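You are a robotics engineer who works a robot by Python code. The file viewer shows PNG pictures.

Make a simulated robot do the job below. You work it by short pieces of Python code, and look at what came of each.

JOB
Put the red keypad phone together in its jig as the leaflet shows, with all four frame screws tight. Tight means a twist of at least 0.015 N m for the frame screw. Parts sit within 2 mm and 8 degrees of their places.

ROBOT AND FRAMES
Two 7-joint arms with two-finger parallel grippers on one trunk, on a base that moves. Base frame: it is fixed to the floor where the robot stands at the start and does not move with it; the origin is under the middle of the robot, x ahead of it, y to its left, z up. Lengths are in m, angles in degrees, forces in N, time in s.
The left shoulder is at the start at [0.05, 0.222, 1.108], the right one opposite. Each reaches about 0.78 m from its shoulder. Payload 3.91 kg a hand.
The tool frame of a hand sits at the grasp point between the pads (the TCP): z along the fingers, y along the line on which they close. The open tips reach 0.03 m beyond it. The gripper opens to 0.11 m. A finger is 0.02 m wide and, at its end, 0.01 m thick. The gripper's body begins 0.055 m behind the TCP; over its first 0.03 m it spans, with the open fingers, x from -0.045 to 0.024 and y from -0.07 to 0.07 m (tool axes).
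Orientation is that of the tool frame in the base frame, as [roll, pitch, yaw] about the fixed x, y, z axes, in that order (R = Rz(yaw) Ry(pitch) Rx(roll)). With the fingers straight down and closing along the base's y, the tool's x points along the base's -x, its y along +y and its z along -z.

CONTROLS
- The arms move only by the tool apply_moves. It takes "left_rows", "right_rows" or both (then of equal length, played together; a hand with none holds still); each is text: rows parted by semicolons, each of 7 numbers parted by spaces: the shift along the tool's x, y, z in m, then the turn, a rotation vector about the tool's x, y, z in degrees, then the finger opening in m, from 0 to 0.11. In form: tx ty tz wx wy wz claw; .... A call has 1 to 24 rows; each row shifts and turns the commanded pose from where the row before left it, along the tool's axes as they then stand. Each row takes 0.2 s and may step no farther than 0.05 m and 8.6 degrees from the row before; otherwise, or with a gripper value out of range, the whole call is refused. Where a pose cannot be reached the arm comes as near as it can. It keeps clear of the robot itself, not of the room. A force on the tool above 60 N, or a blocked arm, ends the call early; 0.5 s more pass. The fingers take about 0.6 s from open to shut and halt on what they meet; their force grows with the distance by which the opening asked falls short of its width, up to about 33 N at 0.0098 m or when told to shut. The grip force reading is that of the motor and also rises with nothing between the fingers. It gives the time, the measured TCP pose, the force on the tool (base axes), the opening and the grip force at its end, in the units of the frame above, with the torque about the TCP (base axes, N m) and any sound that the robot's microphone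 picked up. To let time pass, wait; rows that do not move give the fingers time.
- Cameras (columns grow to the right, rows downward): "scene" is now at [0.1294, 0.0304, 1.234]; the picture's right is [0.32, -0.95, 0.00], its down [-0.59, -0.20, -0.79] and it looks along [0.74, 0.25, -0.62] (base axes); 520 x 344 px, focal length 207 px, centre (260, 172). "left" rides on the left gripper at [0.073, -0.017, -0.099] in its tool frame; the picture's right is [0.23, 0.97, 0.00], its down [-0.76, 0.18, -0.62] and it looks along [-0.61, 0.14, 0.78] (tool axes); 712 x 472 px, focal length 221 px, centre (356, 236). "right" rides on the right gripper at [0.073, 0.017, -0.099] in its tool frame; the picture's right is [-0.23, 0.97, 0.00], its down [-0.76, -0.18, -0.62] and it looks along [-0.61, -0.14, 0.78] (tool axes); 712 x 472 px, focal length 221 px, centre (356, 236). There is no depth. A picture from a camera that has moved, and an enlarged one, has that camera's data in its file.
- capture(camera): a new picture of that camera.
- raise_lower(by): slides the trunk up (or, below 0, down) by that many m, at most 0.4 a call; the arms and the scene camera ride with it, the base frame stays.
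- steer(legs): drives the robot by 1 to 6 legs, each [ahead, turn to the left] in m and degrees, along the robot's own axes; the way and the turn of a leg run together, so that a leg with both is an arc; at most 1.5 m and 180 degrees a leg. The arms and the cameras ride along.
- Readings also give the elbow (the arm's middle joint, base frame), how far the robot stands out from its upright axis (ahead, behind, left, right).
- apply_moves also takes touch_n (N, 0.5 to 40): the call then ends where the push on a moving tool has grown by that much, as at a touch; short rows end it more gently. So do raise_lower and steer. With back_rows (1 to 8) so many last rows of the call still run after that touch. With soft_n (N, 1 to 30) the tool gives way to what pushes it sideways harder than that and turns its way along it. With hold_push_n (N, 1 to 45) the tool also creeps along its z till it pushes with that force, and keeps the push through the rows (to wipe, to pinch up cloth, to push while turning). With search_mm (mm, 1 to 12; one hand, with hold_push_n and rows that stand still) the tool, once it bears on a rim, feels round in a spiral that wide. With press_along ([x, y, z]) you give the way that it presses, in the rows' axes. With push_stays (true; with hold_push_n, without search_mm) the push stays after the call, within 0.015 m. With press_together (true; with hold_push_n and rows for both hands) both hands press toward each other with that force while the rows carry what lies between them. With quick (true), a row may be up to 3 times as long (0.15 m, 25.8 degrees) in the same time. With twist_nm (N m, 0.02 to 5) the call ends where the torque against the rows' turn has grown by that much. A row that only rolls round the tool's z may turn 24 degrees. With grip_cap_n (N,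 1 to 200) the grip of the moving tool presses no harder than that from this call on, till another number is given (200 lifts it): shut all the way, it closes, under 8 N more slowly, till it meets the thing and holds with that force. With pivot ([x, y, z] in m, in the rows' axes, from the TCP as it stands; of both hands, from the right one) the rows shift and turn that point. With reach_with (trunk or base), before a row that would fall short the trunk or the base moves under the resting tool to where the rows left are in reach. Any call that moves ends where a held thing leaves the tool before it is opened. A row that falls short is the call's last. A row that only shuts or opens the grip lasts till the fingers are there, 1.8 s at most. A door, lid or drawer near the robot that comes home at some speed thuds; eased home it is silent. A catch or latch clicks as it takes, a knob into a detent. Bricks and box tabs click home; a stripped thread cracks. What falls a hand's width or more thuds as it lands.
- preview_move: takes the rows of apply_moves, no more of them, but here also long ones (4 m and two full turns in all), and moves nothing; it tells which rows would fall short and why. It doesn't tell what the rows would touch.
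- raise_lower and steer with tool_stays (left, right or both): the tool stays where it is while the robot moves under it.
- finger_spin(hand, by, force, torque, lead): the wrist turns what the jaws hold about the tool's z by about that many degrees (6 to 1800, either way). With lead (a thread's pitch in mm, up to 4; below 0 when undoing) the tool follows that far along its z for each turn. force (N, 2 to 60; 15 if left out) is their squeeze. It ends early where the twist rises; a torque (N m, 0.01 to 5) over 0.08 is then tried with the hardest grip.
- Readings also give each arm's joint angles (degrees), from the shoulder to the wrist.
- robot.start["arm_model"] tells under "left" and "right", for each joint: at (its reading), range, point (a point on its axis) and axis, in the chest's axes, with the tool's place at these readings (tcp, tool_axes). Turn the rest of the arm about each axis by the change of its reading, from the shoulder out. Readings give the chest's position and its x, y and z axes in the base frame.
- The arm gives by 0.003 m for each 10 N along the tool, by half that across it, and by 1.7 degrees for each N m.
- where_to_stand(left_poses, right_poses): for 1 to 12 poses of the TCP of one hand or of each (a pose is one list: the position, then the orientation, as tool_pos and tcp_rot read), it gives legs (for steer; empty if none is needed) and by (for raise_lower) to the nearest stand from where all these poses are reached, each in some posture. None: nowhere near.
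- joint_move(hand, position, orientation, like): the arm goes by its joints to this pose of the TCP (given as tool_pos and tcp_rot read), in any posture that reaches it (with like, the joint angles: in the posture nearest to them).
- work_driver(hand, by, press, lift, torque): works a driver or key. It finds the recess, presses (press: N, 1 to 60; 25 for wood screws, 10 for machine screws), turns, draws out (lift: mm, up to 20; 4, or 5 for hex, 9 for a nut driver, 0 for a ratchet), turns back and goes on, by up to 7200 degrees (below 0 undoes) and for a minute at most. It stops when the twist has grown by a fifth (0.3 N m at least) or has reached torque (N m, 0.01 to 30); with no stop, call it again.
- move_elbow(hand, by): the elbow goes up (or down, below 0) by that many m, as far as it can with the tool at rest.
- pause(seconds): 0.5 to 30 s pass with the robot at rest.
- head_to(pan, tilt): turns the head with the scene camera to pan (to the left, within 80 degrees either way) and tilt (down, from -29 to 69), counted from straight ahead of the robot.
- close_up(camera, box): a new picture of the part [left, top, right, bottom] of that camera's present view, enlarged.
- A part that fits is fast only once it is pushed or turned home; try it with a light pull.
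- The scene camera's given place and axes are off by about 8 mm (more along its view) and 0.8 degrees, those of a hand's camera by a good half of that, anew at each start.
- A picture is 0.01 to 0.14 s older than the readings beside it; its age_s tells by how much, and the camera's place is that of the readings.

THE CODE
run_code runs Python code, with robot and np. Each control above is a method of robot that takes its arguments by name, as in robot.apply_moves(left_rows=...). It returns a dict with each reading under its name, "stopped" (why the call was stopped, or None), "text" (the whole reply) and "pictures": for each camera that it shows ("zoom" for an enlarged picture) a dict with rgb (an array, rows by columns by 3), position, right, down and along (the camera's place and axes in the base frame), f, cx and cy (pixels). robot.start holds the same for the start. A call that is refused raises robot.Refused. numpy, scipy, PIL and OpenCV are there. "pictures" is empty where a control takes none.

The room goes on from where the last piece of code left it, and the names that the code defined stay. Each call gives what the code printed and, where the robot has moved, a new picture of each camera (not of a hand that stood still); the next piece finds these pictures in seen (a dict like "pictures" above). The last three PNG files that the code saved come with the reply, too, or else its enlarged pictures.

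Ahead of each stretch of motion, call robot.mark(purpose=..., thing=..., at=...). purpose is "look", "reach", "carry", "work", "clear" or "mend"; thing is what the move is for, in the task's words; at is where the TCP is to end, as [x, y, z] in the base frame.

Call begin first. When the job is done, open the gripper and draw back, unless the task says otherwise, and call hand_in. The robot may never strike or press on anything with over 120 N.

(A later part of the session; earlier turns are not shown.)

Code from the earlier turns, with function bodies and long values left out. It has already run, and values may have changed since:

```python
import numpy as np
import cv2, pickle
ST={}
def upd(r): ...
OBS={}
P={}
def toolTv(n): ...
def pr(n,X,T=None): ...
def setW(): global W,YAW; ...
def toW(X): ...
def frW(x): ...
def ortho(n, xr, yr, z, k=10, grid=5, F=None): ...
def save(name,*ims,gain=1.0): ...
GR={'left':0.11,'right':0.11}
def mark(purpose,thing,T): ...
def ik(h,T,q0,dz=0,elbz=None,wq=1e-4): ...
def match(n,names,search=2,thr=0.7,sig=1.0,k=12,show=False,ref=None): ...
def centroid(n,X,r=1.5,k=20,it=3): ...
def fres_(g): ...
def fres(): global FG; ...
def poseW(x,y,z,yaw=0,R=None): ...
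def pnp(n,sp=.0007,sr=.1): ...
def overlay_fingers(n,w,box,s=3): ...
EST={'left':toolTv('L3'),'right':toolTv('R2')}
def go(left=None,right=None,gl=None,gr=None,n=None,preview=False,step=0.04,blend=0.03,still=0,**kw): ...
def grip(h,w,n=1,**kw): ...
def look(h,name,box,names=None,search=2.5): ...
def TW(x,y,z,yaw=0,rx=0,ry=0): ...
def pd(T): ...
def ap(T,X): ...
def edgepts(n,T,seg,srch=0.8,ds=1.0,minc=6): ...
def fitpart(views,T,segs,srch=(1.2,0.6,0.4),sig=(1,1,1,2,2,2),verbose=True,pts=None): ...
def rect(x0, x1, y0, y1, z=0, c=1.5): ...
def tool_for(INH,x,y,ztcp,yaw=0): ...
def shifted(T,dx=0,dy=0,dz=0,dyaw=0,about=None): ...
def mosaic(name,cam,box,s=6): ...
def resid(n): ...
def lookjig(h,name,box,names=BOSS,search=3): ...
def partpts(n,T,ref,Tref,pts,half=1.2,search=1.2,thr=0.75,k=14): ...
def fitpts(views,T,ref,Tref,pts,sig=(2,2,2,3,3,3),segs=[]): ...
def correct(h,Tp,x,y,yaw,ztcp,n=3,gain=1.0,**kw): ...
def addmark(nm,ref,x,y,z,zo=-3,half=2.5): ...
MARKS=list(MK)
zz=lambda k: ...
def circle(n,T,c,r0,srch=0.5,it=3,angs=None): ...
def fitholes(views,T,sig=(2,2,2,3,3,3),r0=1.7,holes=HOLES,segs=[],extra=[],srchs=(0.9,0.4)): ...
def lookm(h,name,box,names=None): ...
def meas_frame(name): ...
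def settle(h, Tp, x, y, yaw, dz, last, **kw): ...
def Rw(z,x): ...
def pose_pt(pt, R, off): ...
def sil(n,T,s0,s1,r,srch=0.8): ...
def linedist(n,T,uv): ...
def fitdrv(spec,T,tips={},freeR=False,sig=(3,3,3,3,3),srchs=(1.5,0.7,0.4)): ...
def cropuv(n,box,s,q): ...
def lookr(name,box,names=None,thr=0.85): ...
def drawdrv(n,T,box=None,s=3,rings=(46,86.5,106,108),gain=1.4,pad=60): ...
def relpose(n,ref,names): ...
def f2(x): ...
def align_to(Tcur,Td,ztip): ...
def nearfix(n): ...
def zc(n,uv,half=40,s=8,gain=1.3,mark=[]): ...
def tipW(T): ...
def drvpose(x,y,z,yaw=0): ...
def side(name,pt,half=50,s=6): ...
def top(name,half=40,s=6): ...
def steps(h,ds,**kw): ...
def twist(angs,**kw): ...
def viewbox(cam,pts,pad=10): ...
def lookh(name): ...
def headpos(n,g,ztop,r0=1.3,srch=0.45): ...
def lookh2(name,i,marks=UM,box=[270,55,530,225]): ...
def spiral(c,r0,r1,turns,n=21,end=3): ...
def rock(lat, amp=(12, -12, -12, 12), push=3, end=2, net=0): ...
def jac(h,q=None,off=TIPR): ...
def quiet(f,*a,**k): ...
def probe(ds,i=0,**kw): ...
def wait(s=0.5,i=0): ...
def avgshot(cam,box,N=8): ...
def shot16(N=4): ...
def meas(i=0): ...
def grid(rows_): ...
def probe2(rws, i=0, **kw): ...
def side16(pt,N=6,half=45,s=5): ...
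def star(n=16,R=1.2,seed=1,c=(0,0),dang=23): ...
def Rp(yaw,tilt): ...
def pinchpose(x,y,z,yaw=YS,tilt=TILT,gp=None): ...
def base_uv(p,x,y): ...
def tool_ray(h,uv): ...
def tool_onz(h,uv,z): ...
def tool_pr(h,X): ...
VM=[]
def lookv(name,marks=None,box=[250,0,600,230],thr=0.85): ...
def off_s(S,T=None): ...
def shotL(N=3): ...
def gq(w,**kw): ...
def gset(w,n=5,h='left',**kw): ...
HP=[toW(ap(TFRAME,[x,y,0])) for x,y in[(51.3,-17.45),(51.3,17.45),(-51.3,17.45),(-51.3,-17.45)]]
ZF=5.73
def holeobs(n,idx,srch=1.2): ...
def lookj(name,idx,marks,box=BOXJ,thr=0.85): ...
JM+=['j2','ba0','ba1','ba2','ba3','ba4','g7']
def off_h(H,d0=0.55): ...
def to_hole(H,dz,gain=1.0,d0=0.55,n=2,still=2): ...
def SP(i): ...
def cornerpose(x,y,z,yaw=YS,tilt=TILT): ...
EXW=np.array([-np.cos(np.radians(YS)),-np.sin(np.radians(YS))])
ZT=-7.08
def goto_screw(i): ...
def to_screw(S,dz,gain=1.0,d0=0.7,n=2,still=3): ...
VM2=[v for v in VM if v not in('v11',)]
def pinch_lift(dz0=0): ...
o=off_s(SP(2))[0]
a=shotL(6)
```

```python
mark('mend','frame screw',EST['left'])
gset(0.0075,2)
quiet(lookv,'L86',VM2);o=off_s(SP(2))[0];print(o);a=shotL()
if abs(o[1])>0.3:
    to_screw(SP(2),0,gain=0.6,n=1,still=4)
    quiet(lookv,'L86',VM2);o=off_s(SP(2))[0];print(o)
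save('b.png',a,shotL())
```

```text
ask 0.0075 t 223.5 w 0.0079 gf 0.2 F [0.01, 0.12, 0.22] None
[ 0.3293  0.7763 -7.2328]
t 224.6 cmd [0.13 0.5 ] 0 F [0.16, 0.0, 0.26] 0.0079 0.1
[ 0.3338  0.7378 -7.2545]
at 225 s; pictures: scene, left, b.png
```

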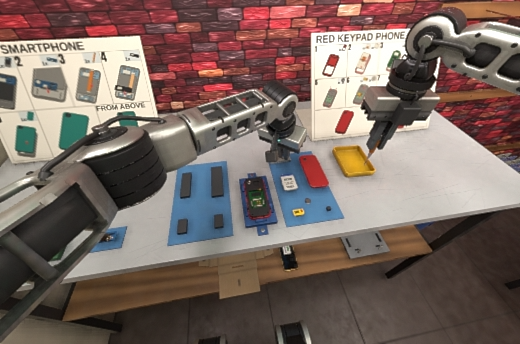

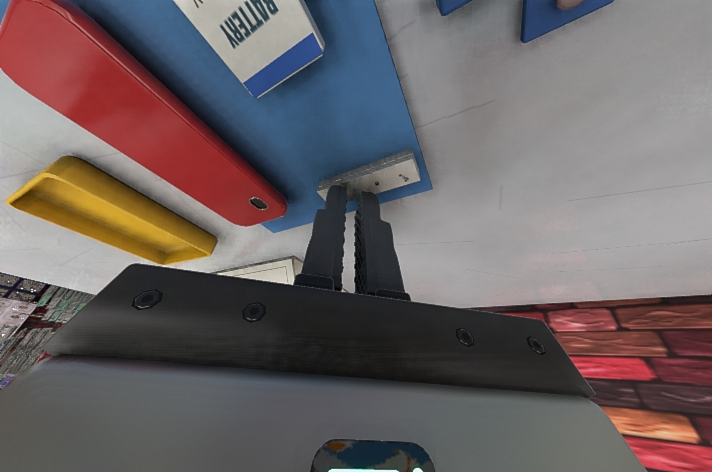

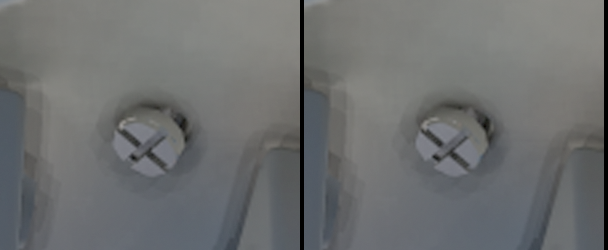

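```python
o,ex,ey=off_s(SP(2));d=ey*0.3+ex*0.1
r=quiet(steps,'left',[(d[0],d[1],-0.2)]+[(0,0,0)]*4);print(r['t'],r['left_mean force'])
quiet(lookv,'L87',VM2);o=off_s(SP(2))[0];print(o)
save('b.png',shotL())
```

```text
225.7 [-0.16, 0.04, 0.11]
[ 0.8576 -0.2641 -7.2946]
at 226 s; pictures: scene, b.png
```

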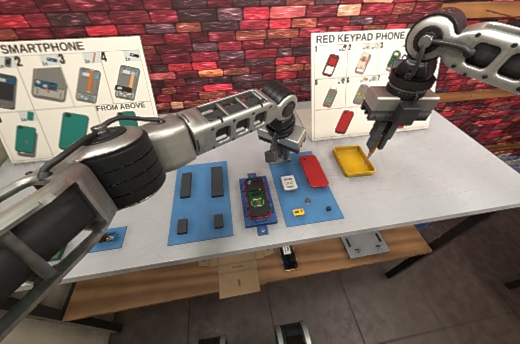

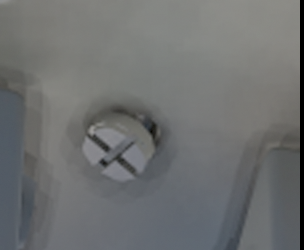

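```python
r=quiet(steps,'left',[(0,0,-0.5)]+[(0,0,0)]*4);print(r['t'],r['left_mean force'])
quiet(lookv,'L88',VM2);o=off_s(SP(2))[0];print(o)
save('b.png',shotL())
```

```text
226.8 [0.03, 0.04, 0.05]
[ 0.8253 -0.0594 -7.2578]
at 227 s; pictures: scene, b.png
```

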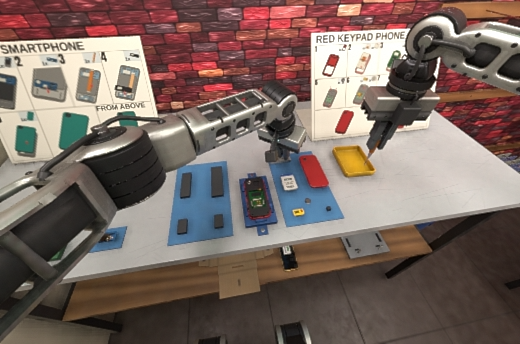

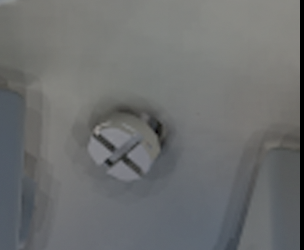

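```python
mark('work','frame screw',EST['left'])
r=gset(0.0022,4)
quiet(lookv,'L89',VM2);o=off_s(SP(2))[0];print(o)
a=shotL(4);save('b.png',cv2.resize(a[70:220,60:240],None,fx=3,fy=3,interpolation=cv2.INTER_CUBIC))
```

```text
ask 0.0022 t 228.2 w 0.0024 gf 1.1 F [-0.27, 0.07, 0.32] None
[ 0.8219  0.1076 -7.2768]
at 228 s; pictures: scene, left, b.png
```

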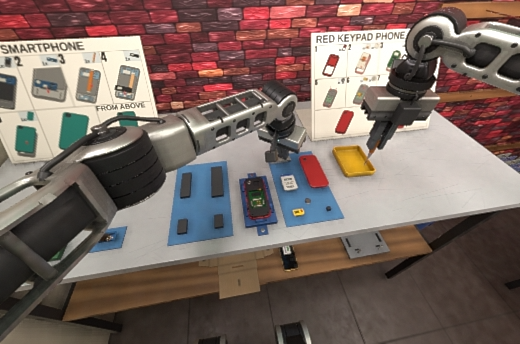

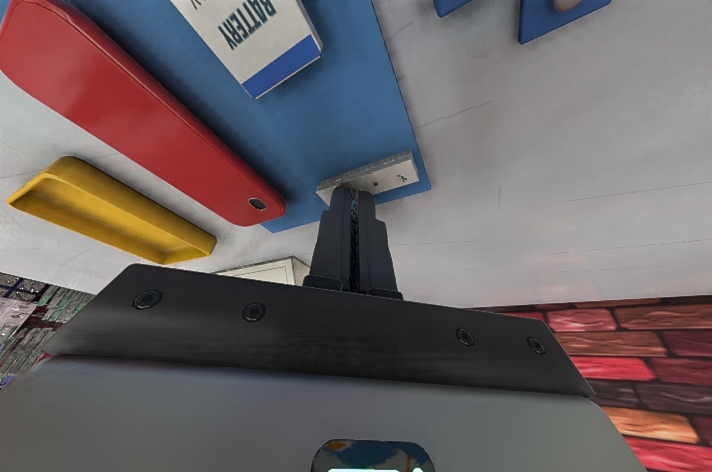

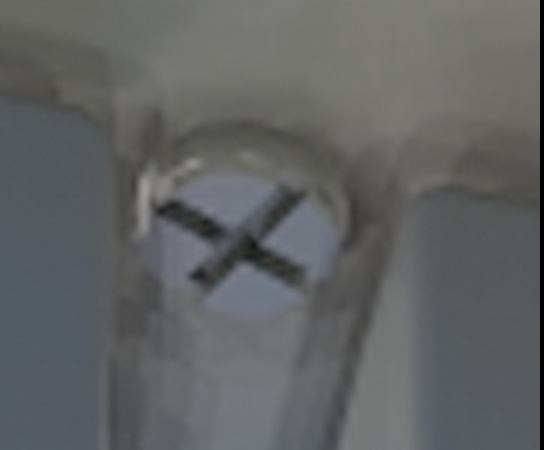

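```python
mark('carry','frame screw',cornerpose(HP[1][0],HP[1][1],ZF+0.5))
quiet(steps,'left',[(0,0,0.9),(0,0,1.3),(0,0,1.6),(0,0,2.2),(0,0,3),(0,0,1.5)]);print(ST['t'],ST['left_grip_width'],ST['left_grip_force'])
quiet(lookv,'L90',VM2);print(off_s(SP(2))[0])
a=shotL(4);save('b.png',cv2.resize(a[40:220,60:240],None,fx=3,fy=3,interpolation=cv2.INTER_CUBIC))
```

```text
229.7 0.0024 1.0
[0.696  0.4403 3.7434]
at 230 s; pictures: scene, left, b.png
```

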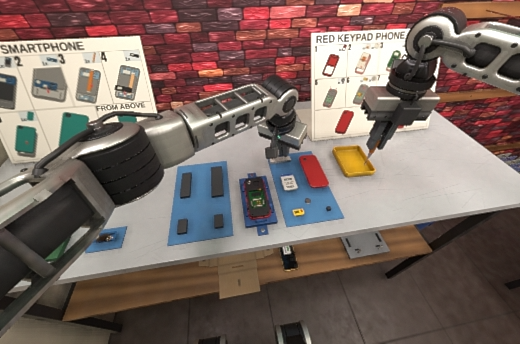

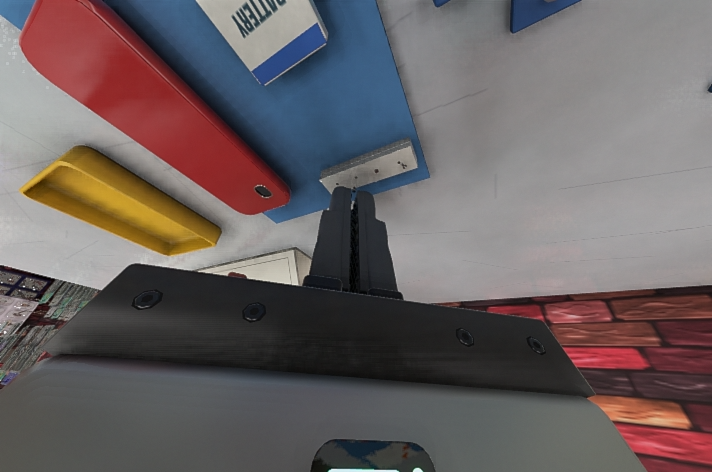

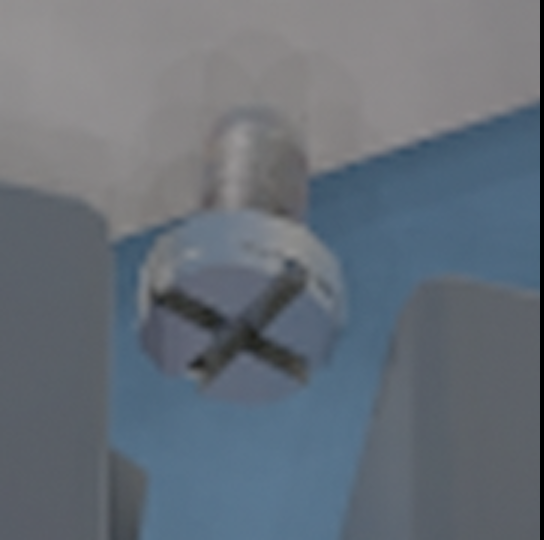

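```python
im,p=avgshot('left',[375,145,420,175],6);save('a.png',im.astype(np.uint8),gain=1.6);print(p['f'],p['cx'],p['cy']);P0=p;T0=EST['left'].copy()
for yaw in (24,10):
  for tilt in (10,16,22):
    q,e,el=ik('left',cornerpose(126.5,-65,ZT,yaw,tilt),np.array([79,-10,-89,50,79,-80,-30.]));print('pick',yaw,tilt,np.round(q,1),round(e,1))
for i in (1,2,3):
  for yaw in (24,-40,-90):
    T=cornerpose(HP[i][0],HP[i][1],6.2,yaw,52)
    q,e,el=ik('left',T,np.array([70,10,-89,100,60,-60,20.]));print(i,yaw,np.round(q,1),round(e,1),np.round(toW(ap(T,[73,-17,-99]))),np.round(toW(ap(T,[100,-17,-110]))))
```

```text
3483.5 -296.9 1431.7
pick 24 10 [ 80.3 -23.  -90.   26.3  72.7 -79.6  76.5] 6.6
pick 24 16 [ 79.5 -23.  -90.   30.4  65.5 -80.4  81.4] 2.6
pick 24 22 [ 78.3 -22.9 -90.4  34.6  58.3 -81.6  86.4] 0.0
pick 10 10 [ 80.4 -23.  -90.   25.7  73.8 -78.3  62. ] 2.4
pick 10 16 [ 78.8 -19.5 -88.3  36.3  64.3 -78.8  69.7] 0.0
pick 10 22 [ 76.2 -16.8 -86.2  45.2  53.8 -80.3  76. ] 0.0
1 24 [  61.1   -3.4  -89.    89.4   11.8 -112.8  105.9] 0.0 [-70. -55.  36.] [-93. -66.  21.]
1 -40 [ 51.5  29.2 -76.4 113.9  20.3 -58.3  48.7] 0.0 [-67.  95.  36.] [-87. 111.  21.]
1 -90 [ 57.   30.2 -69.6  89.1  97.5 -51.2 -47.7] 0.0 [ 34. 158.  36.] [ 34. 183.  21.]
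2 24 [  16.2  -12.8  -67.1  103.6  -47.5 -115.    69. ] 0.0 [-173.  -55.   36.] [-196.  -66.   21.]
2 -40 [ 45.   30.1 -82.9 131.4   6.4 -72.2  58.3] 0.0 [-170.   95.   36.] [-189.  111.   21.]
2 -90 [ 57.5  40.4 -80.5 113.9  83.7 -39.9 -26.8] 0.0 [-68. 158.  36.] [-68. 183.  21.]
3 24 [  18.5  -18.2  -68.7   95.4  -46.3 -115.    72.5] 0.0 [-173.  -90.   36.] [-196. -101.   21.]
3 -40 [ 44.2  22.2 -82.4 126.6   5.4 -75.2  57.4] 0.0 [-170.   60.   36.] [-189.   76.   21.]
3 -90 [ 59.9  34.  -83.3 111.2  79.2 -38.9 -20.5] 0.0 [-68. 123.  36.] [-68. 148.  21.]
at 230 s; pictures: a.png
```

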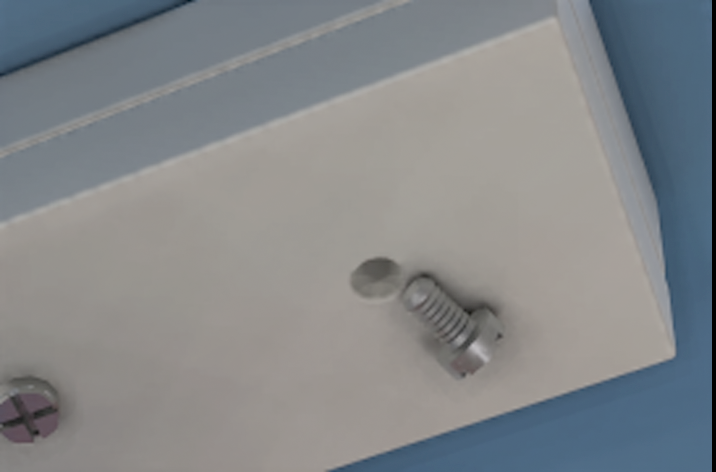

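```python
def goto_hole(i,d0=0.8,dz=6.0):
    c=HP[i][:2]+d0*EXW;T=cornerpose(c[0],c[1],ZF+dz)
    mark('carry','frame screw',shifted(T,0,0,-dz+0.5))
    go(left=[shifted(EST['left'],-8,6,13),shifted(T,8,-4,7),shifted(T,1,-0.5,2),T],step=0.03,blend=0.012)
goto_hole(3)
BOXN=[200,0,480,215]
lookj('L91',[2,3],MARKS+JM,box=BOXN);print(off_h(HP[3],0.8)[0])
save('a.png',ortho('L91',(-75,-25),(-35,35),ZF,k=10,grid=5),gain=2)
save('b.png',shotL())
```

```text
t 232.2 stopped: None
left [-49.61 -14.41  42.33] [ -0.04 -19.14 -40.26] F [1.0, 0.6, 0.6] Tq [-0.01, -0.02, 0.01] w 0.0024 gf 1.4 q [77.8, 11.1, -91.1, 109.1, 60.9, -81.0, 60.4]
  > left joints allow a turn about the tool's z of: [240.0, -150.0]
L91 3 pts rms 0.42 corr [-1.65 -1.43  1.32] [0.04 0.02 0.25] tool [-49.01 -16.78  41.62] [ -0.   -19.12 -40.52]
['j11', 'sm0', 'sm1'] [(2, array([-0.09,  0.04,  0.  ]), np.float64(1.9), np.float64(0.071)), (3, array([ 0.4 , -0.77,  0.  ]), np.float64(1.83), np.float64(0.02))]
L91 4 pts rms 1.00 corr [-1.6  -0.44  2.63] [ 1.07 -0.02  0.09] tool [-48.08 -16.27  40.37] [ -1.08 -19.15 -40.35]
corner [-48.   -17.08   8.82]
[-2.9093 -2.4415  2.5725]
at 232 s; pictures: scene, left, a.png, b.png
```

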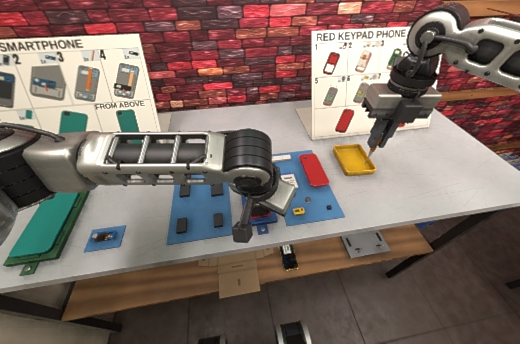

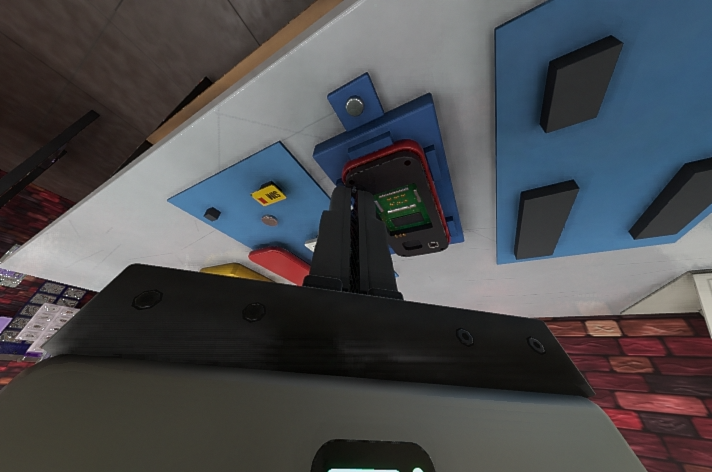

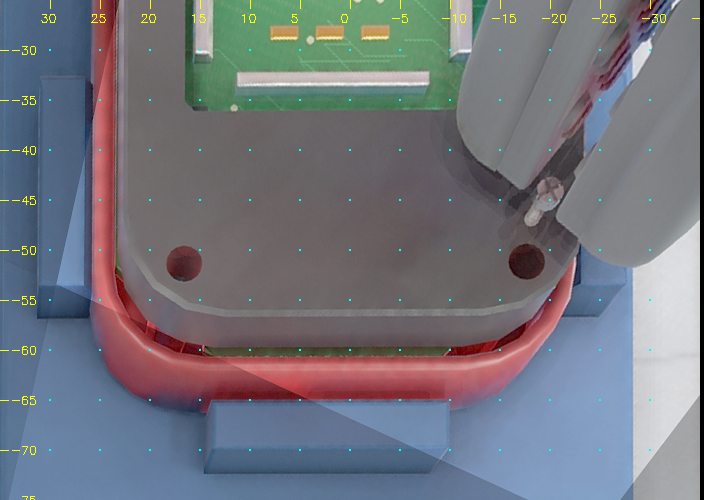

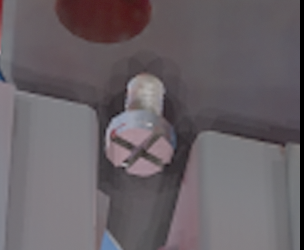

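```python
n='L91'
for k in [k for k in OBS if k[0]==n]: 
    if k[1]!='H3': OBS.pop(k)
c,ra,e=circle(n,W,HP[2],1.83,0.5,4);print(c,ra,e);P['H2']=frW(HP[2]);OBS[(n,'H2')]=(*pr(n,frW(c)),0.4)
pnp(n,sp=.004,sr=.03)
print(holeobs(n,[2,3],0.4))
pnp(n,sp=.004,sr=.03);EST['left']=toolTv(n);print(off_h(HP[3],0.8)[0])
print(match(n,MARKS,search=2,thr=0.7,show=True) and '')
for k in [k for k in OBS if k[0]==n and k[1][0]!='H']: OBS.pop(k)
save('a.png',ortho(n,(-100,-25),(-45,45),ZF,k=7,grid=5),gain=2)
```

```text
[-51.3581  16.5758   5.7037] 1.7932816527810298 0.013199113218876013
L91 2 pts rms 0.00 corr [-0.29 -1.18 -0.19] [ 0. -0. -0.] tool [-50.2  -15.45  42.6 ] [ -0.04 -19.14 -40.26]
[(2, array([ 0., -0.,  0.]), np.float64(1.85), np.float64(0.017)), (3, array([-0.,  0.,  0.]), np.float64(1.84), np.float64(0.013))]
L91 2 pts rms 0.01 corr [-0.29 -1.18 -0.19] [ 0. -0. -0.] tool [-50.21 -15.44  42.61] [ -0.04 -19.14 -40.26]
[-0.7434 -2.2263  4.8051]
L91 [('j1', 0.77, [-0.8, -0.2]), ('j11', 0.94, [-1.0, 0.9]), ('sm0', 0.99, [-0.1, 0.1]), ('sm1', 0.98, [-0.1, 0.1])]
at 232 s; pictures: a.png
```

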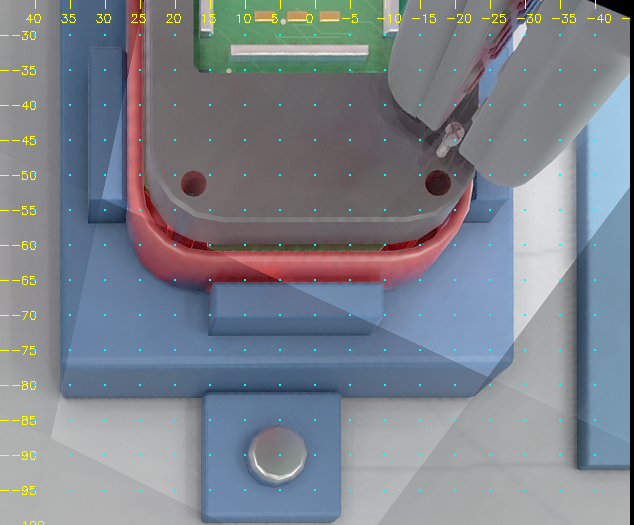

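```python
NM=[]
for i,(x,y,z,hf) in enumerate([(-69.9,36.1,-7.7,2.5),(-69.9,-37,-7.7,2.5),(-65.4,12.4,-2.3,2.2),(-65.4,-13.2,-2.3,2.2),(-91.7,11.4,-15.6,2.5),(-91.7,-12.4,-15.6,2.5),(-47.4,31.7,-2.3,2.2),(-34.5,16.5,ZF,2.2),(-51.23,17.33,ZF,2.5),(-82,-55,-17.1,3),(-82.3,64,-17.1,3)]):
    addmark('n%d'%i,'L91',x,y,z,zo=z,half=hf);NM.append('n%d'%i)
NM+=['sm0','sm1']
quiet(to_hole,HP[3],-0.7,gain=0.8,d0=0.8)
lookj('L92',[2,3],NM,box=[200,30,510,230]);print(off_h(HP[3],0.8)[0])
save('b.png',shotL())
```

```text
L92 9 pts rms 1.45 corr [-0.24 -1.85 -1.48] [ 0.03 -0.05  0.05] tool [-51.79 -16.93  41.49] [ -0.05 -19.13 -40.2 ]
['n0', 'n2', 'n4', 'n5', 'n7', 'n8', 'n9', 'sm0', 'sm1'] [(2, array([0.03, 0.06, 0.  ]), np.float64(1.85), np.float64(0.019)), (3, array([0.06, 0.  , 0.  ]), np.float64(1.85), np.float64(0.021))]
L92 11 pts rms 1.26 corr [-0.25 -1.89 -1.41] [ 0.   -0.08  0.07] tool [-51.8  -16.98  41.43] [ -0.02 -19.16 -40.22]
corner [-51.35 -17.37   9.88]
[-0.5376 -0.0395  3.6255]
at 233 s; pictures: scene, b.png
```

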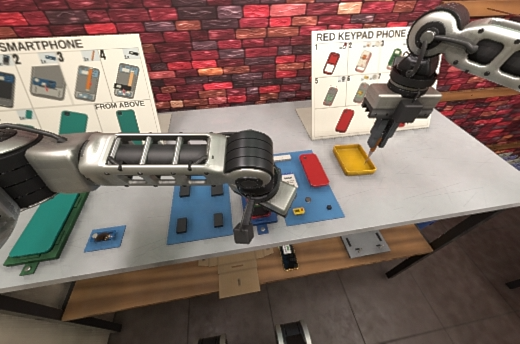

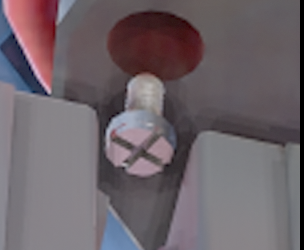

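```python
quiet(to_hole,HP[3],-3.2,gain=0.85,d0=1.05,n=3);print(ST['left_mean force'],ST['left_grip_force'])
lookj('L93',[2],NM,box=[200,30,510,230]);print(off_h(HP[3],1.05)[0])
save('b.png',cv2.resize(shotL(),None,fx=2,fy=2,interpolation=cv2.INTER_CUBIC))
```

```text
[0.03, 0.0, 0.21] 0.9
L93 8 pts rms 0.90 corr [ 0.73 -1.56 -2.07] [ 0.   -0.13 -0.03] tool [-53.2  -16.11  38.84] [ -0.02 -19.25 -40.23]
['n0', 'n2', 'n4', 'n7', 'n8', 'n9', 'sm0', 'sm1'] [(2, array([-0.04,  0.01,  0.  ]), np.float64(1.85), np.float64(0.015))]
L93 9 pts rms 0.88 corr [ 0.7  -1.56 -2.08] [-0.01 -0.11 -0.03] tool [-53.18 -16.13  38.85] [ -0.01 -19.23 -40.23]
corner [-52.71 -16.53   7.29]
[0.7849 0.1977 1.0444]
at 234 s; pictures: scene, b.png
```

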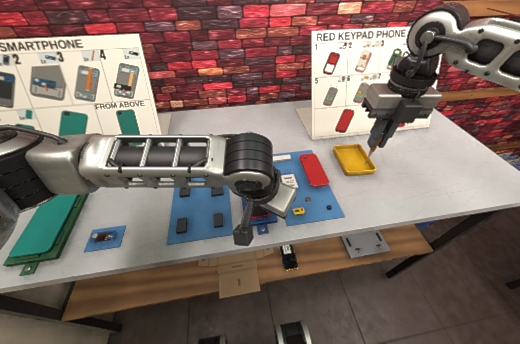

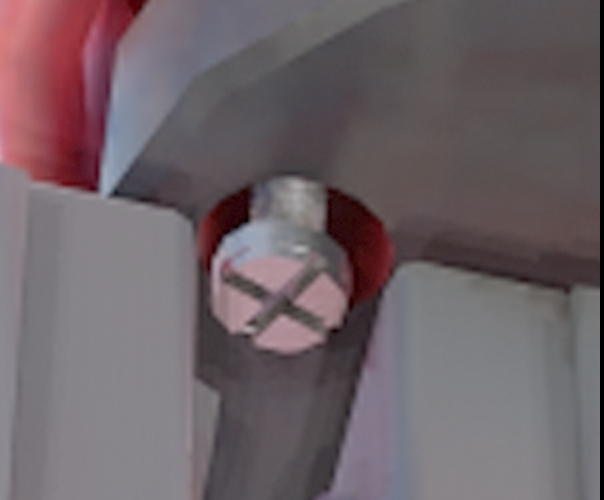

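```python
o,ex,ey=off_h(HP[3],1.05);d=-ex*0.25
quiet(steps,'left',[(d[0],d[1],-0.6)]+[(0,0,0)]*4);print(ST['t'],ST['left_mean force'],ST['left_grip_force'])
quiet(lookj,'L94',[2],NM,box=[200,30,510,230]);print(off_h(HP[3],1.05)[0])
save('b.png',cv2.resize(shotL(),None,fx=2,fy=2,interpolation=cv2.INTER_CUBIC))
```

```text
235.2 [-0.1, 0.12, 0.02] 1.1
[0.8538 0.2566 0.0486]
at 235 s; pictures: scene, b.png
```

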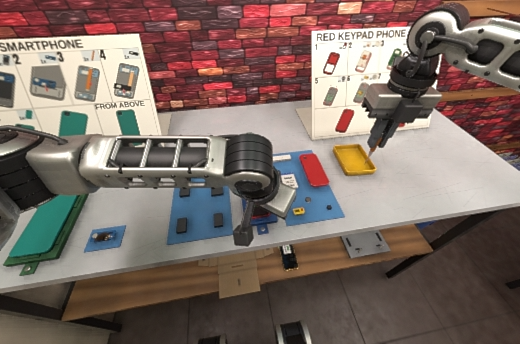

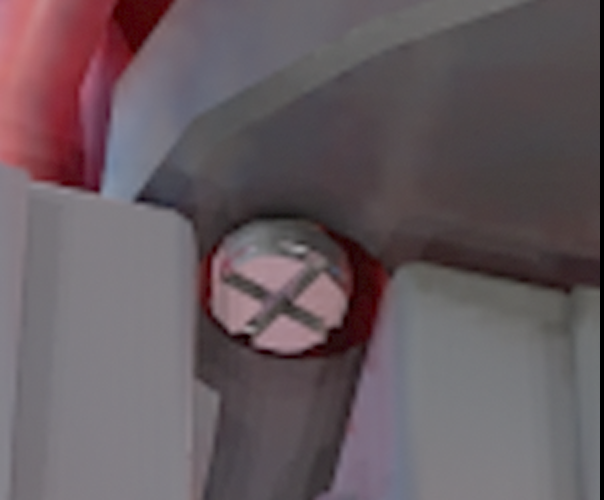

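```python
def nudge(H,d0,look,tol=0.42,maxit=4,step=0.3,dz=0):
    for k in range(maxit):
        o,ex,ey=off_h(H,d0)
        if np.hypot(o[0],o[1])<tol: break
        d=-ex*o[0]+ey*o[1];d=d/np.linalg.norm(d)*step
        quiet(steps,'left',[(d[0],d[1],dz)]+[(0,0,0)]*3);look();print(ST['t'],ST['left_mean force'],ST['left_grip_force'],off_h(H,d0)[0])
nudge(HP[3],1.05,lambda:quiet(lookj,'L95',[2],NM,box=[200,30,510,230]),maxit=2)
save('b.png',cv2.resize(shotL(),None,fx=2,fy=2,interpolation=cv2.INTER_CUBIC))
```

```text
236.1 [-0.23, -0.18, 0.02] 1.3 [0.8146 0.1823 0.0632]
237.0 [-0.12, 0.06, -0.02] 0.7 [0.0109 0.3065 0.0478]
at 237 s; pictures: scene, b.png
```

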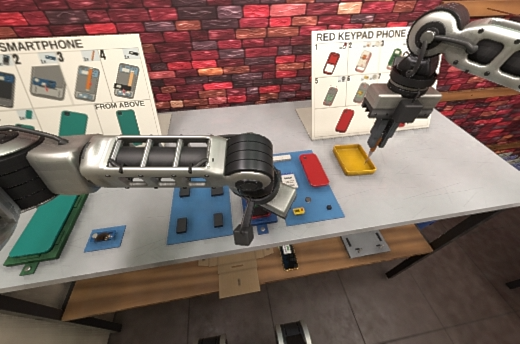

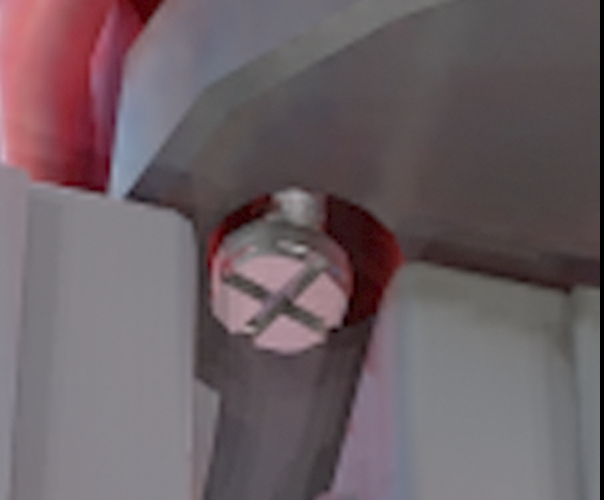

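```python
mark('clear','frame screw',EST['left'])
gset(0.0075,2)
save('b.png',cv2.resize(shotL(),None,fx=2,fy=2,interpolation=cv2.INTER_CUBIC))
```

```text
ask 0.0075 t 237.8 w 0.0067 gf 0.2 F [-0.25, 0.46, 0.07] None
at 238 s; pictures: scene, left, b.png
```

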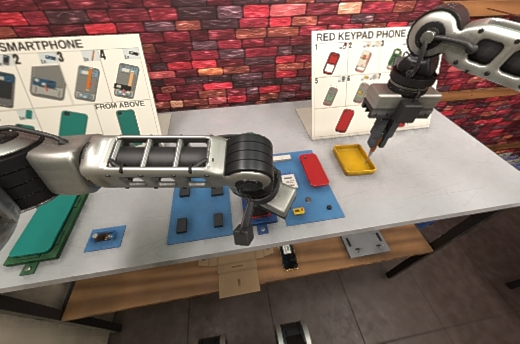

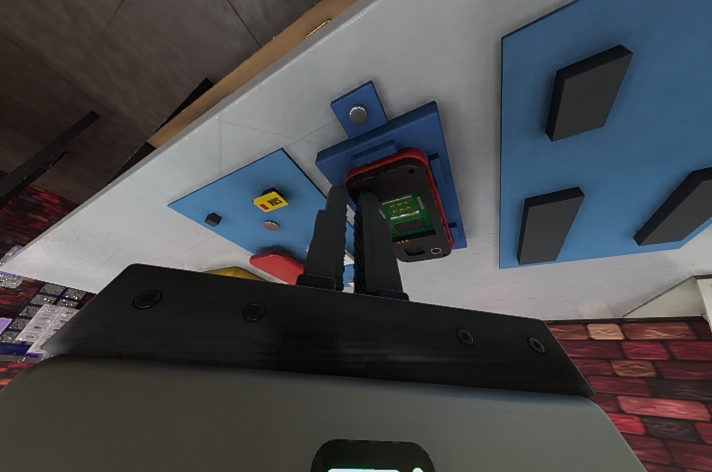

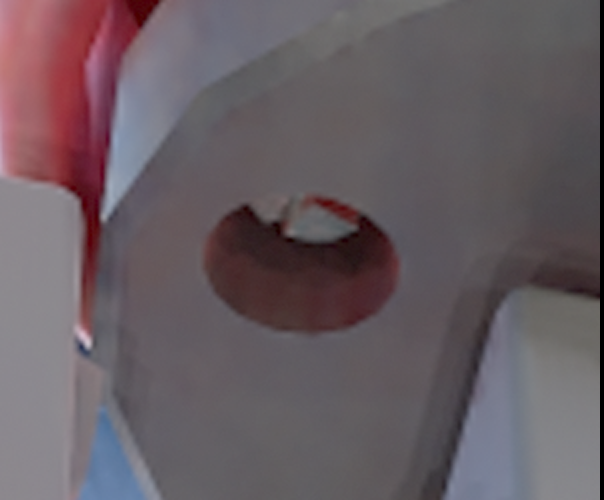

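```python
def goto_screw(i,dz=3.4,bias=(0,0)):
    c=SP(i)[:2]+0.7*EXW+np.array(bias);T=cornerpose(c[0],c[1],ZT+dz)
    mark('reach','frame screw',shifted(T,0,0,-dz))
    A=EST['left']
    go(left=[shifted(A,2,-1,10),shifted(T,-16,12,20),shifted(T,-1.5,1.5,5),T],step=0.04,blend=0.012)
goto_screw(1)
VM1=[v for v in VM if v not in('v11','v10')]
quiet(lookv,'L96',VM1,box=[230,0,590,230]);print(off_s(SP(1))[0],len([k for k in OBS if k[0]=='L96']))
save('b.png',shotL())
```

```text
t 239.8 stopped: None
left [124.48 -80.31  26.82] [ -0.11 -18.75 -39.8 ] F [0.3, -0.8, 0.3] Tq [-0.01, 0.01, 0.0] w 0.0067 gf 0.1 q [77.9, -10.4, -85.9, 49.6, 69.7, -69.6, 22.9]
  > left joints allow a turn about the tool's z of: [190.0, -150.0]
[ 1.6693  0.3406 -4.3281] 7
at 240 s; pictures: scene, left, b.png
```

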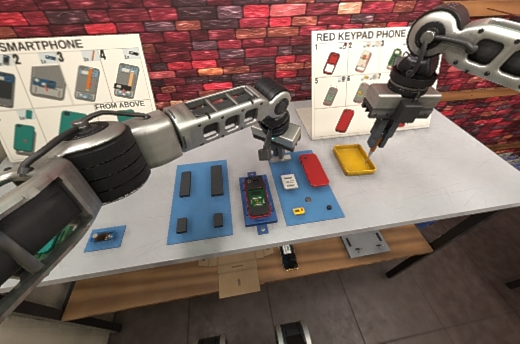

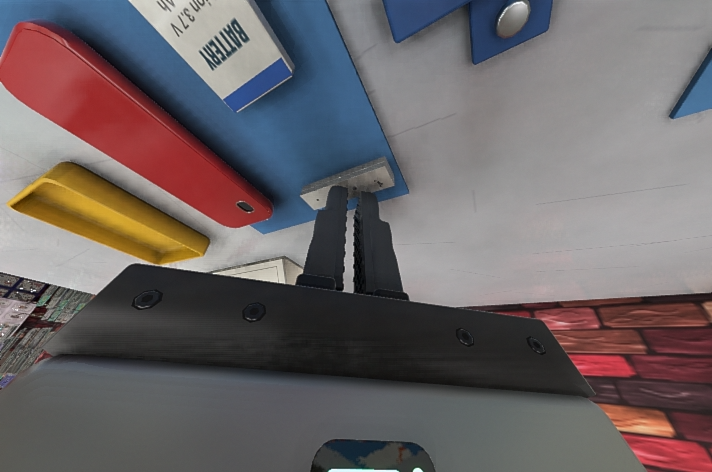

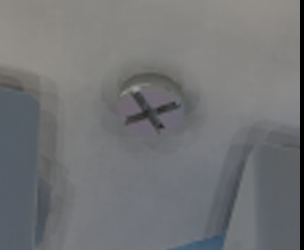

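```python
o,ex,ey=off_s(SP(1));d=-ex*0.85+ey*0.15
r=quiet(steps,'left',[(d[0]/2,d[1]/2,-1.6),(d[0]/2,d[1]/2,-1.6)]+[(0,0,0)]*4);print(r['t'],r['left_mean force'])
LK1=lambda:quiet(lookv,'L97',VM1,box=[230,0,590,230])
LK1();o=off_s(SP(1))[0];print(o)
save('b.png',shotL())
```

```text
241.0 [0.85, 0.12, 1.86]
[ 0.8043 -0.085  -7.3652]
at 241 s; pictures: scene, left, b.png
```

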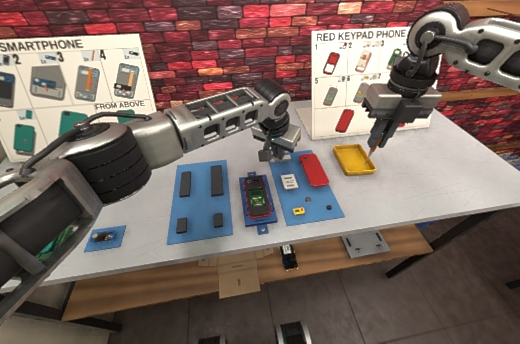

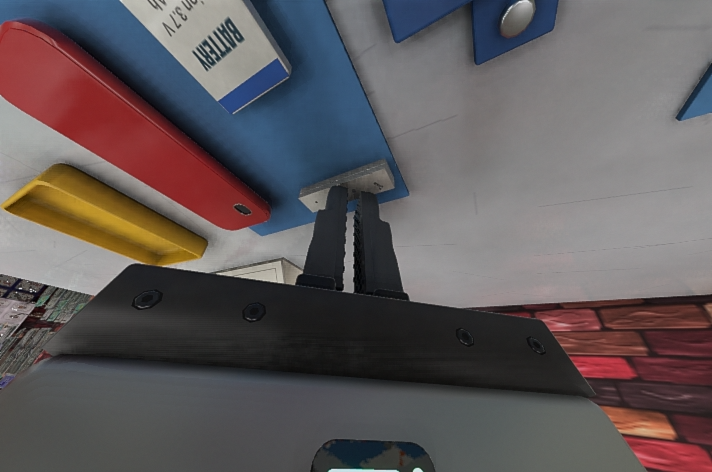

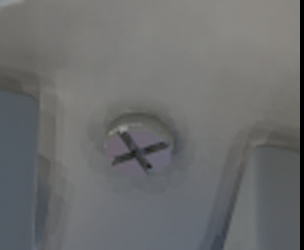

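```python
mark('work','frame screw',EST['left'])
r=gset(0.0022,4)
LK1();o=off_s(SP(1))[0];print(o)
a=shotL(4);save('b.png',cv2.resize(a[70:220,60:240],None,fx=3,fy=3,interpolation=cv2.INTER_CUBIC))
```

```text
ask 0.0022 t 242.4 w 0.0024 gf 0.0 F [0.69, 0.23, 2.79] None
[ 0.9153 -0.1469 -7.4259]
at 242 s; pictures: scene, left, b.png
```

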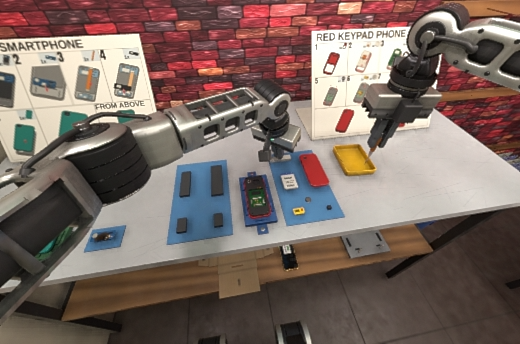

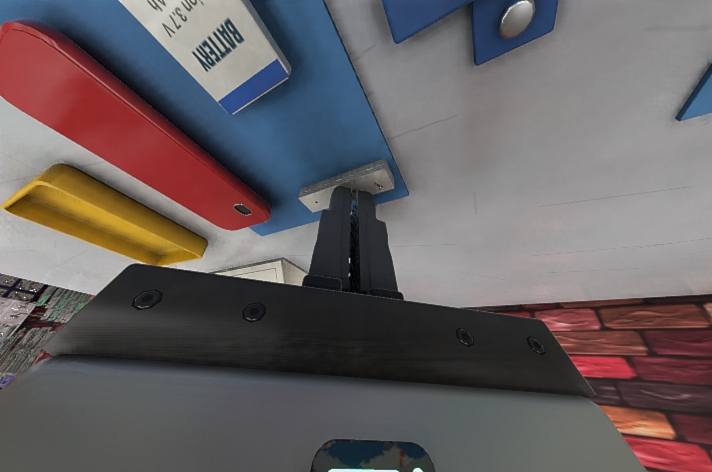

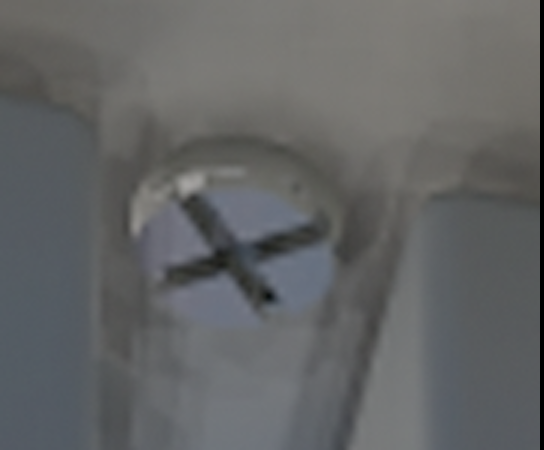

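```python
def repinch(maxit=3):
    for k in range(maxit):
        r=upd(robot.apply_moves(left_rows='; '.join(['0 0 0 0 0 0 0.0068']+['0 0 0 0 0 0 0.0022']*3)));GR['left']=0.0022
        gfs=[r['left_grip_force']]
        print(r['t'],r['left_grip_width'],gfs,r['left_mean force'])
        if r['left_grip_width']<0.0031 and gfs[0]>0.8: break
repinch(1)
LK1();o=off_s(SP(1))[0];print(o)
a=shotL(4);save('b.png',cv2.resize(a[70:220,60:240],None,fx=3,fy=3,interpolation=cv2.INTER_CUBIC))
```

```text
244.2 0.0023 [2.1] [-0.18, -0.27, 2.9]
[ 0.868  -0.3486 -7.3856]
at 244 s; pictures: scene, b.png
```

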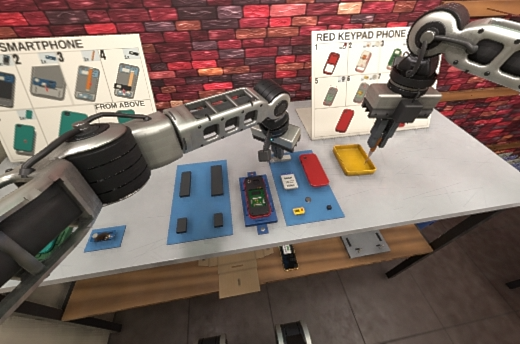

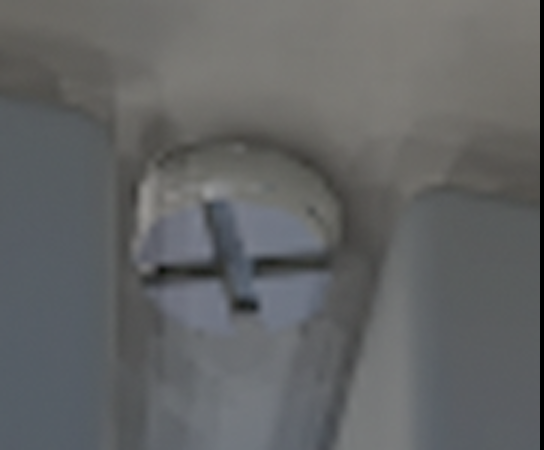

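```python
mark('carry','frame screw',cornerpose(HP[2][0],HP[2][1],ZF+0.5))
quiet(steps,'left',[(0,0,0.9),(0,0,1.3),(0,0,1.6),(0,0,2.2),(0,0,3),(0,0,1.5)]);print(ST['t'],ST['left_grip_width'],ST['left_grip_force'])
LK1();print(off_s(SP(1))[0])
a=shotL(4);save('b.png',cv2.resize(a[40:220,60:240],None,fx=3,fy=3,interpolation=cv2.INTER_CUBIC))
im,p=avgshot('left',[350,150,395,180],6);save('a.png',im.astype(np.uint8),gain=1.6);print(p['f'],p['cx'],p['cy']);P1=p;T1=EST['left'].copy()
```

```text
245.8 0.0014 0.1
[1.1909 0.1421 2.5686]
3483.5 96.4 1353.1
at 246 s; pictures: scene, left, b.png, a.png
```

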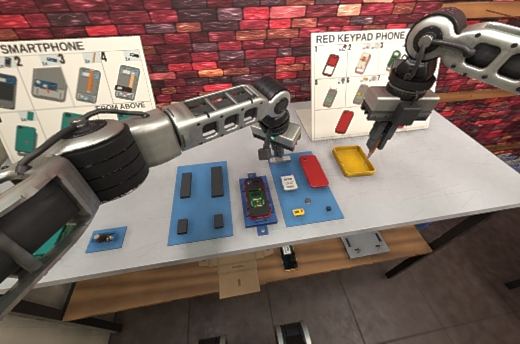

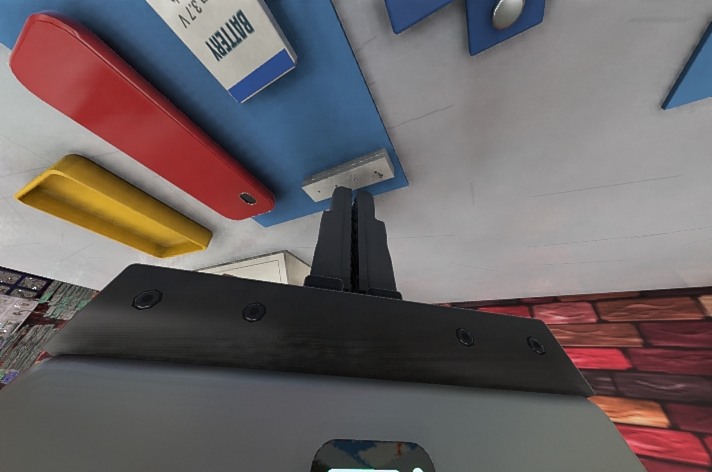

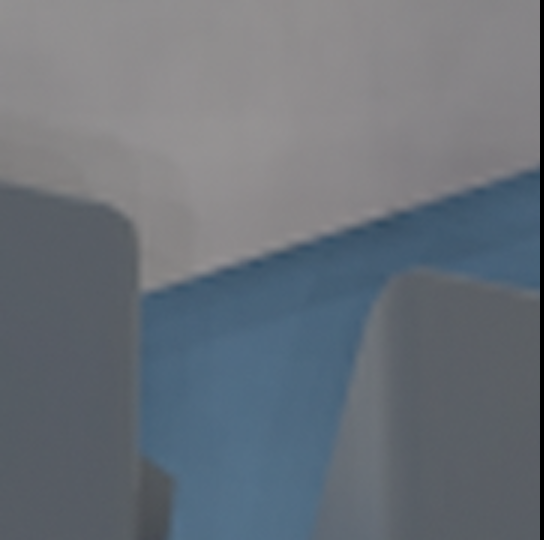

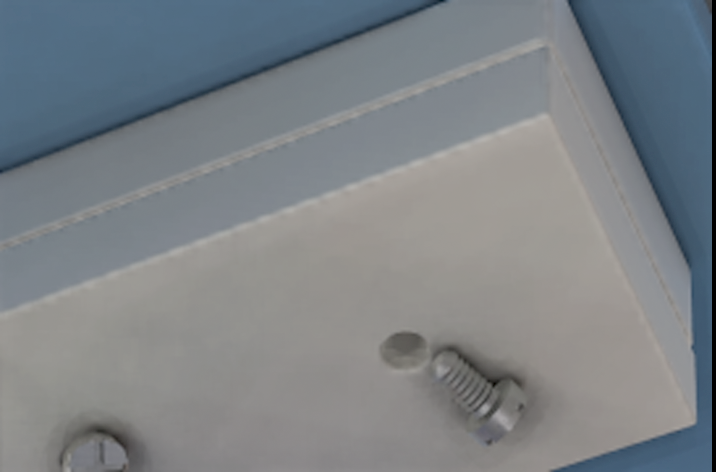

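```python
mark('mend','frame screw',cornerpose(*(SP(1)[:2]+0.5*EXW),ZT))
o,ex,ey=off_s(SP(1));d=-ex*0.3
GR['left']=0.0075
r=quiet(steps,'left',[(0,0,0),(d[0]/3,d[1]/3,-3),(d[0]/3,d[1]/3,-3),(d[0]/3,d[1]/3,-1.5)]+[(0,0,0)]*2);print(r['t'],r['left_mean force'],r['left_grip_width'])
LK1();o=off_s(SP(1))[0];print(o)
save('b.png',shotL())
```

```text
247.3 [-0.12, 0.4, 0.2] 0.0072
[-0.2128  0.1972 -4.2411]
at 247 s; pictures: scene, left, b.png
```

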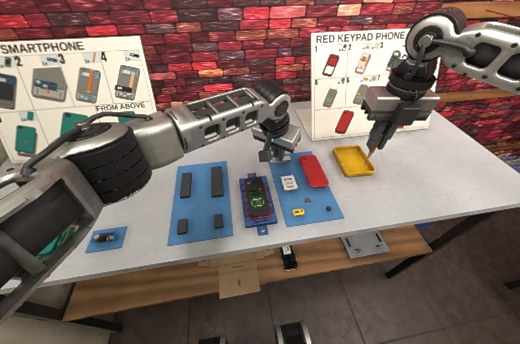

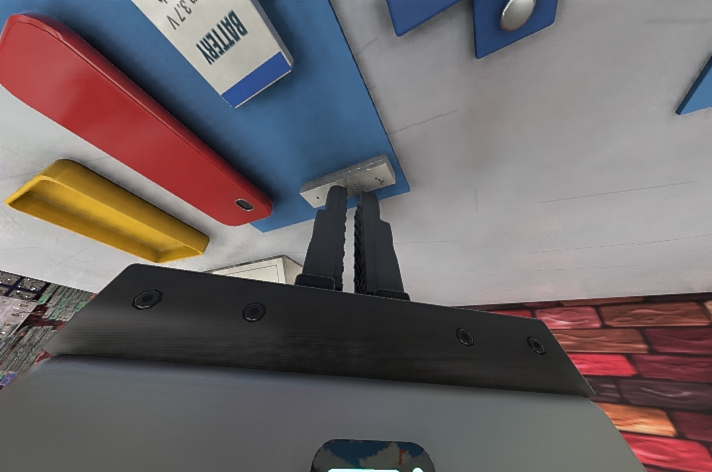

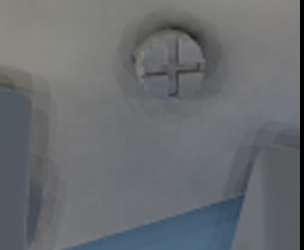

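```python
o,ex,ey=off_s(SP(1));d=ex*0.3+ey*0.05
r=quiet(steps,'left',[(d[0],d[1],-1.5),(0,0,-1.4)]+[(0,0,0)]*4);print(r['t'],r['left_mean force'])
LK1();o=off_s(SP(1))[0];print(o)
save('b.png',cv2.resize(shotL(),None,fx=2,fy=2,interpolation=cv2.INTER_CUBIC))
```

```text
248.6 [0.11, -0.07, -0.14]
[ 0.6594  0.2396 -6.9137]
at 249 s; pictures: scene, b.png
```

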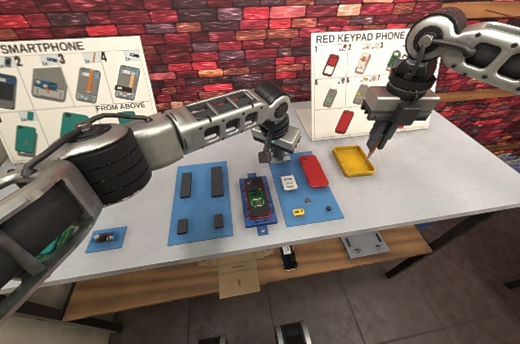

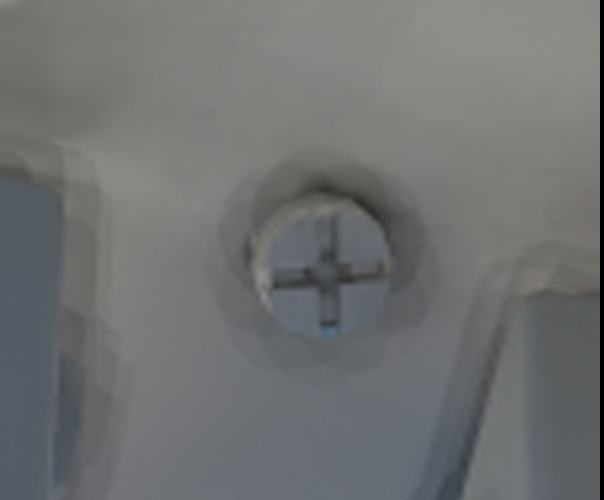

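```python
o,ex,ey=off_s(SP(1));d=ey*0.15
r=quiet(steps,'left',[(d[0],d[1],-0.5)]+[(0,0,0)]*4);print(r['t'],r['left_mean force'])
LK1();o=off_s(SP(1))[0];print(o);a=shotL()
if abs(o[1])<0.4 and 0.3<o[0]<1.2 and o[2]<-7.1:
    mark('work','frame screw',EST['left']);gset(0.0022,4);LK1();print(off_s(SP(1))[0])
save('b.png',cv2.resize(np.concatenate([a,shotL()],1),None,fx=2,fy=2,interpolation=cv2.INTER_CUBIC))
```

```text
249.7 [0.36, 0.28, 1.47]
[ 0.5911  0.2419 -7.3448]
ask 0.0022 t 251.1 w 0.0022 gf 1.0 F [0.13, 0.11, 1.46] None
[ 0.5349 -0.0084 -7.3435]
at 251 s; pictures: scene, left, b.png
```

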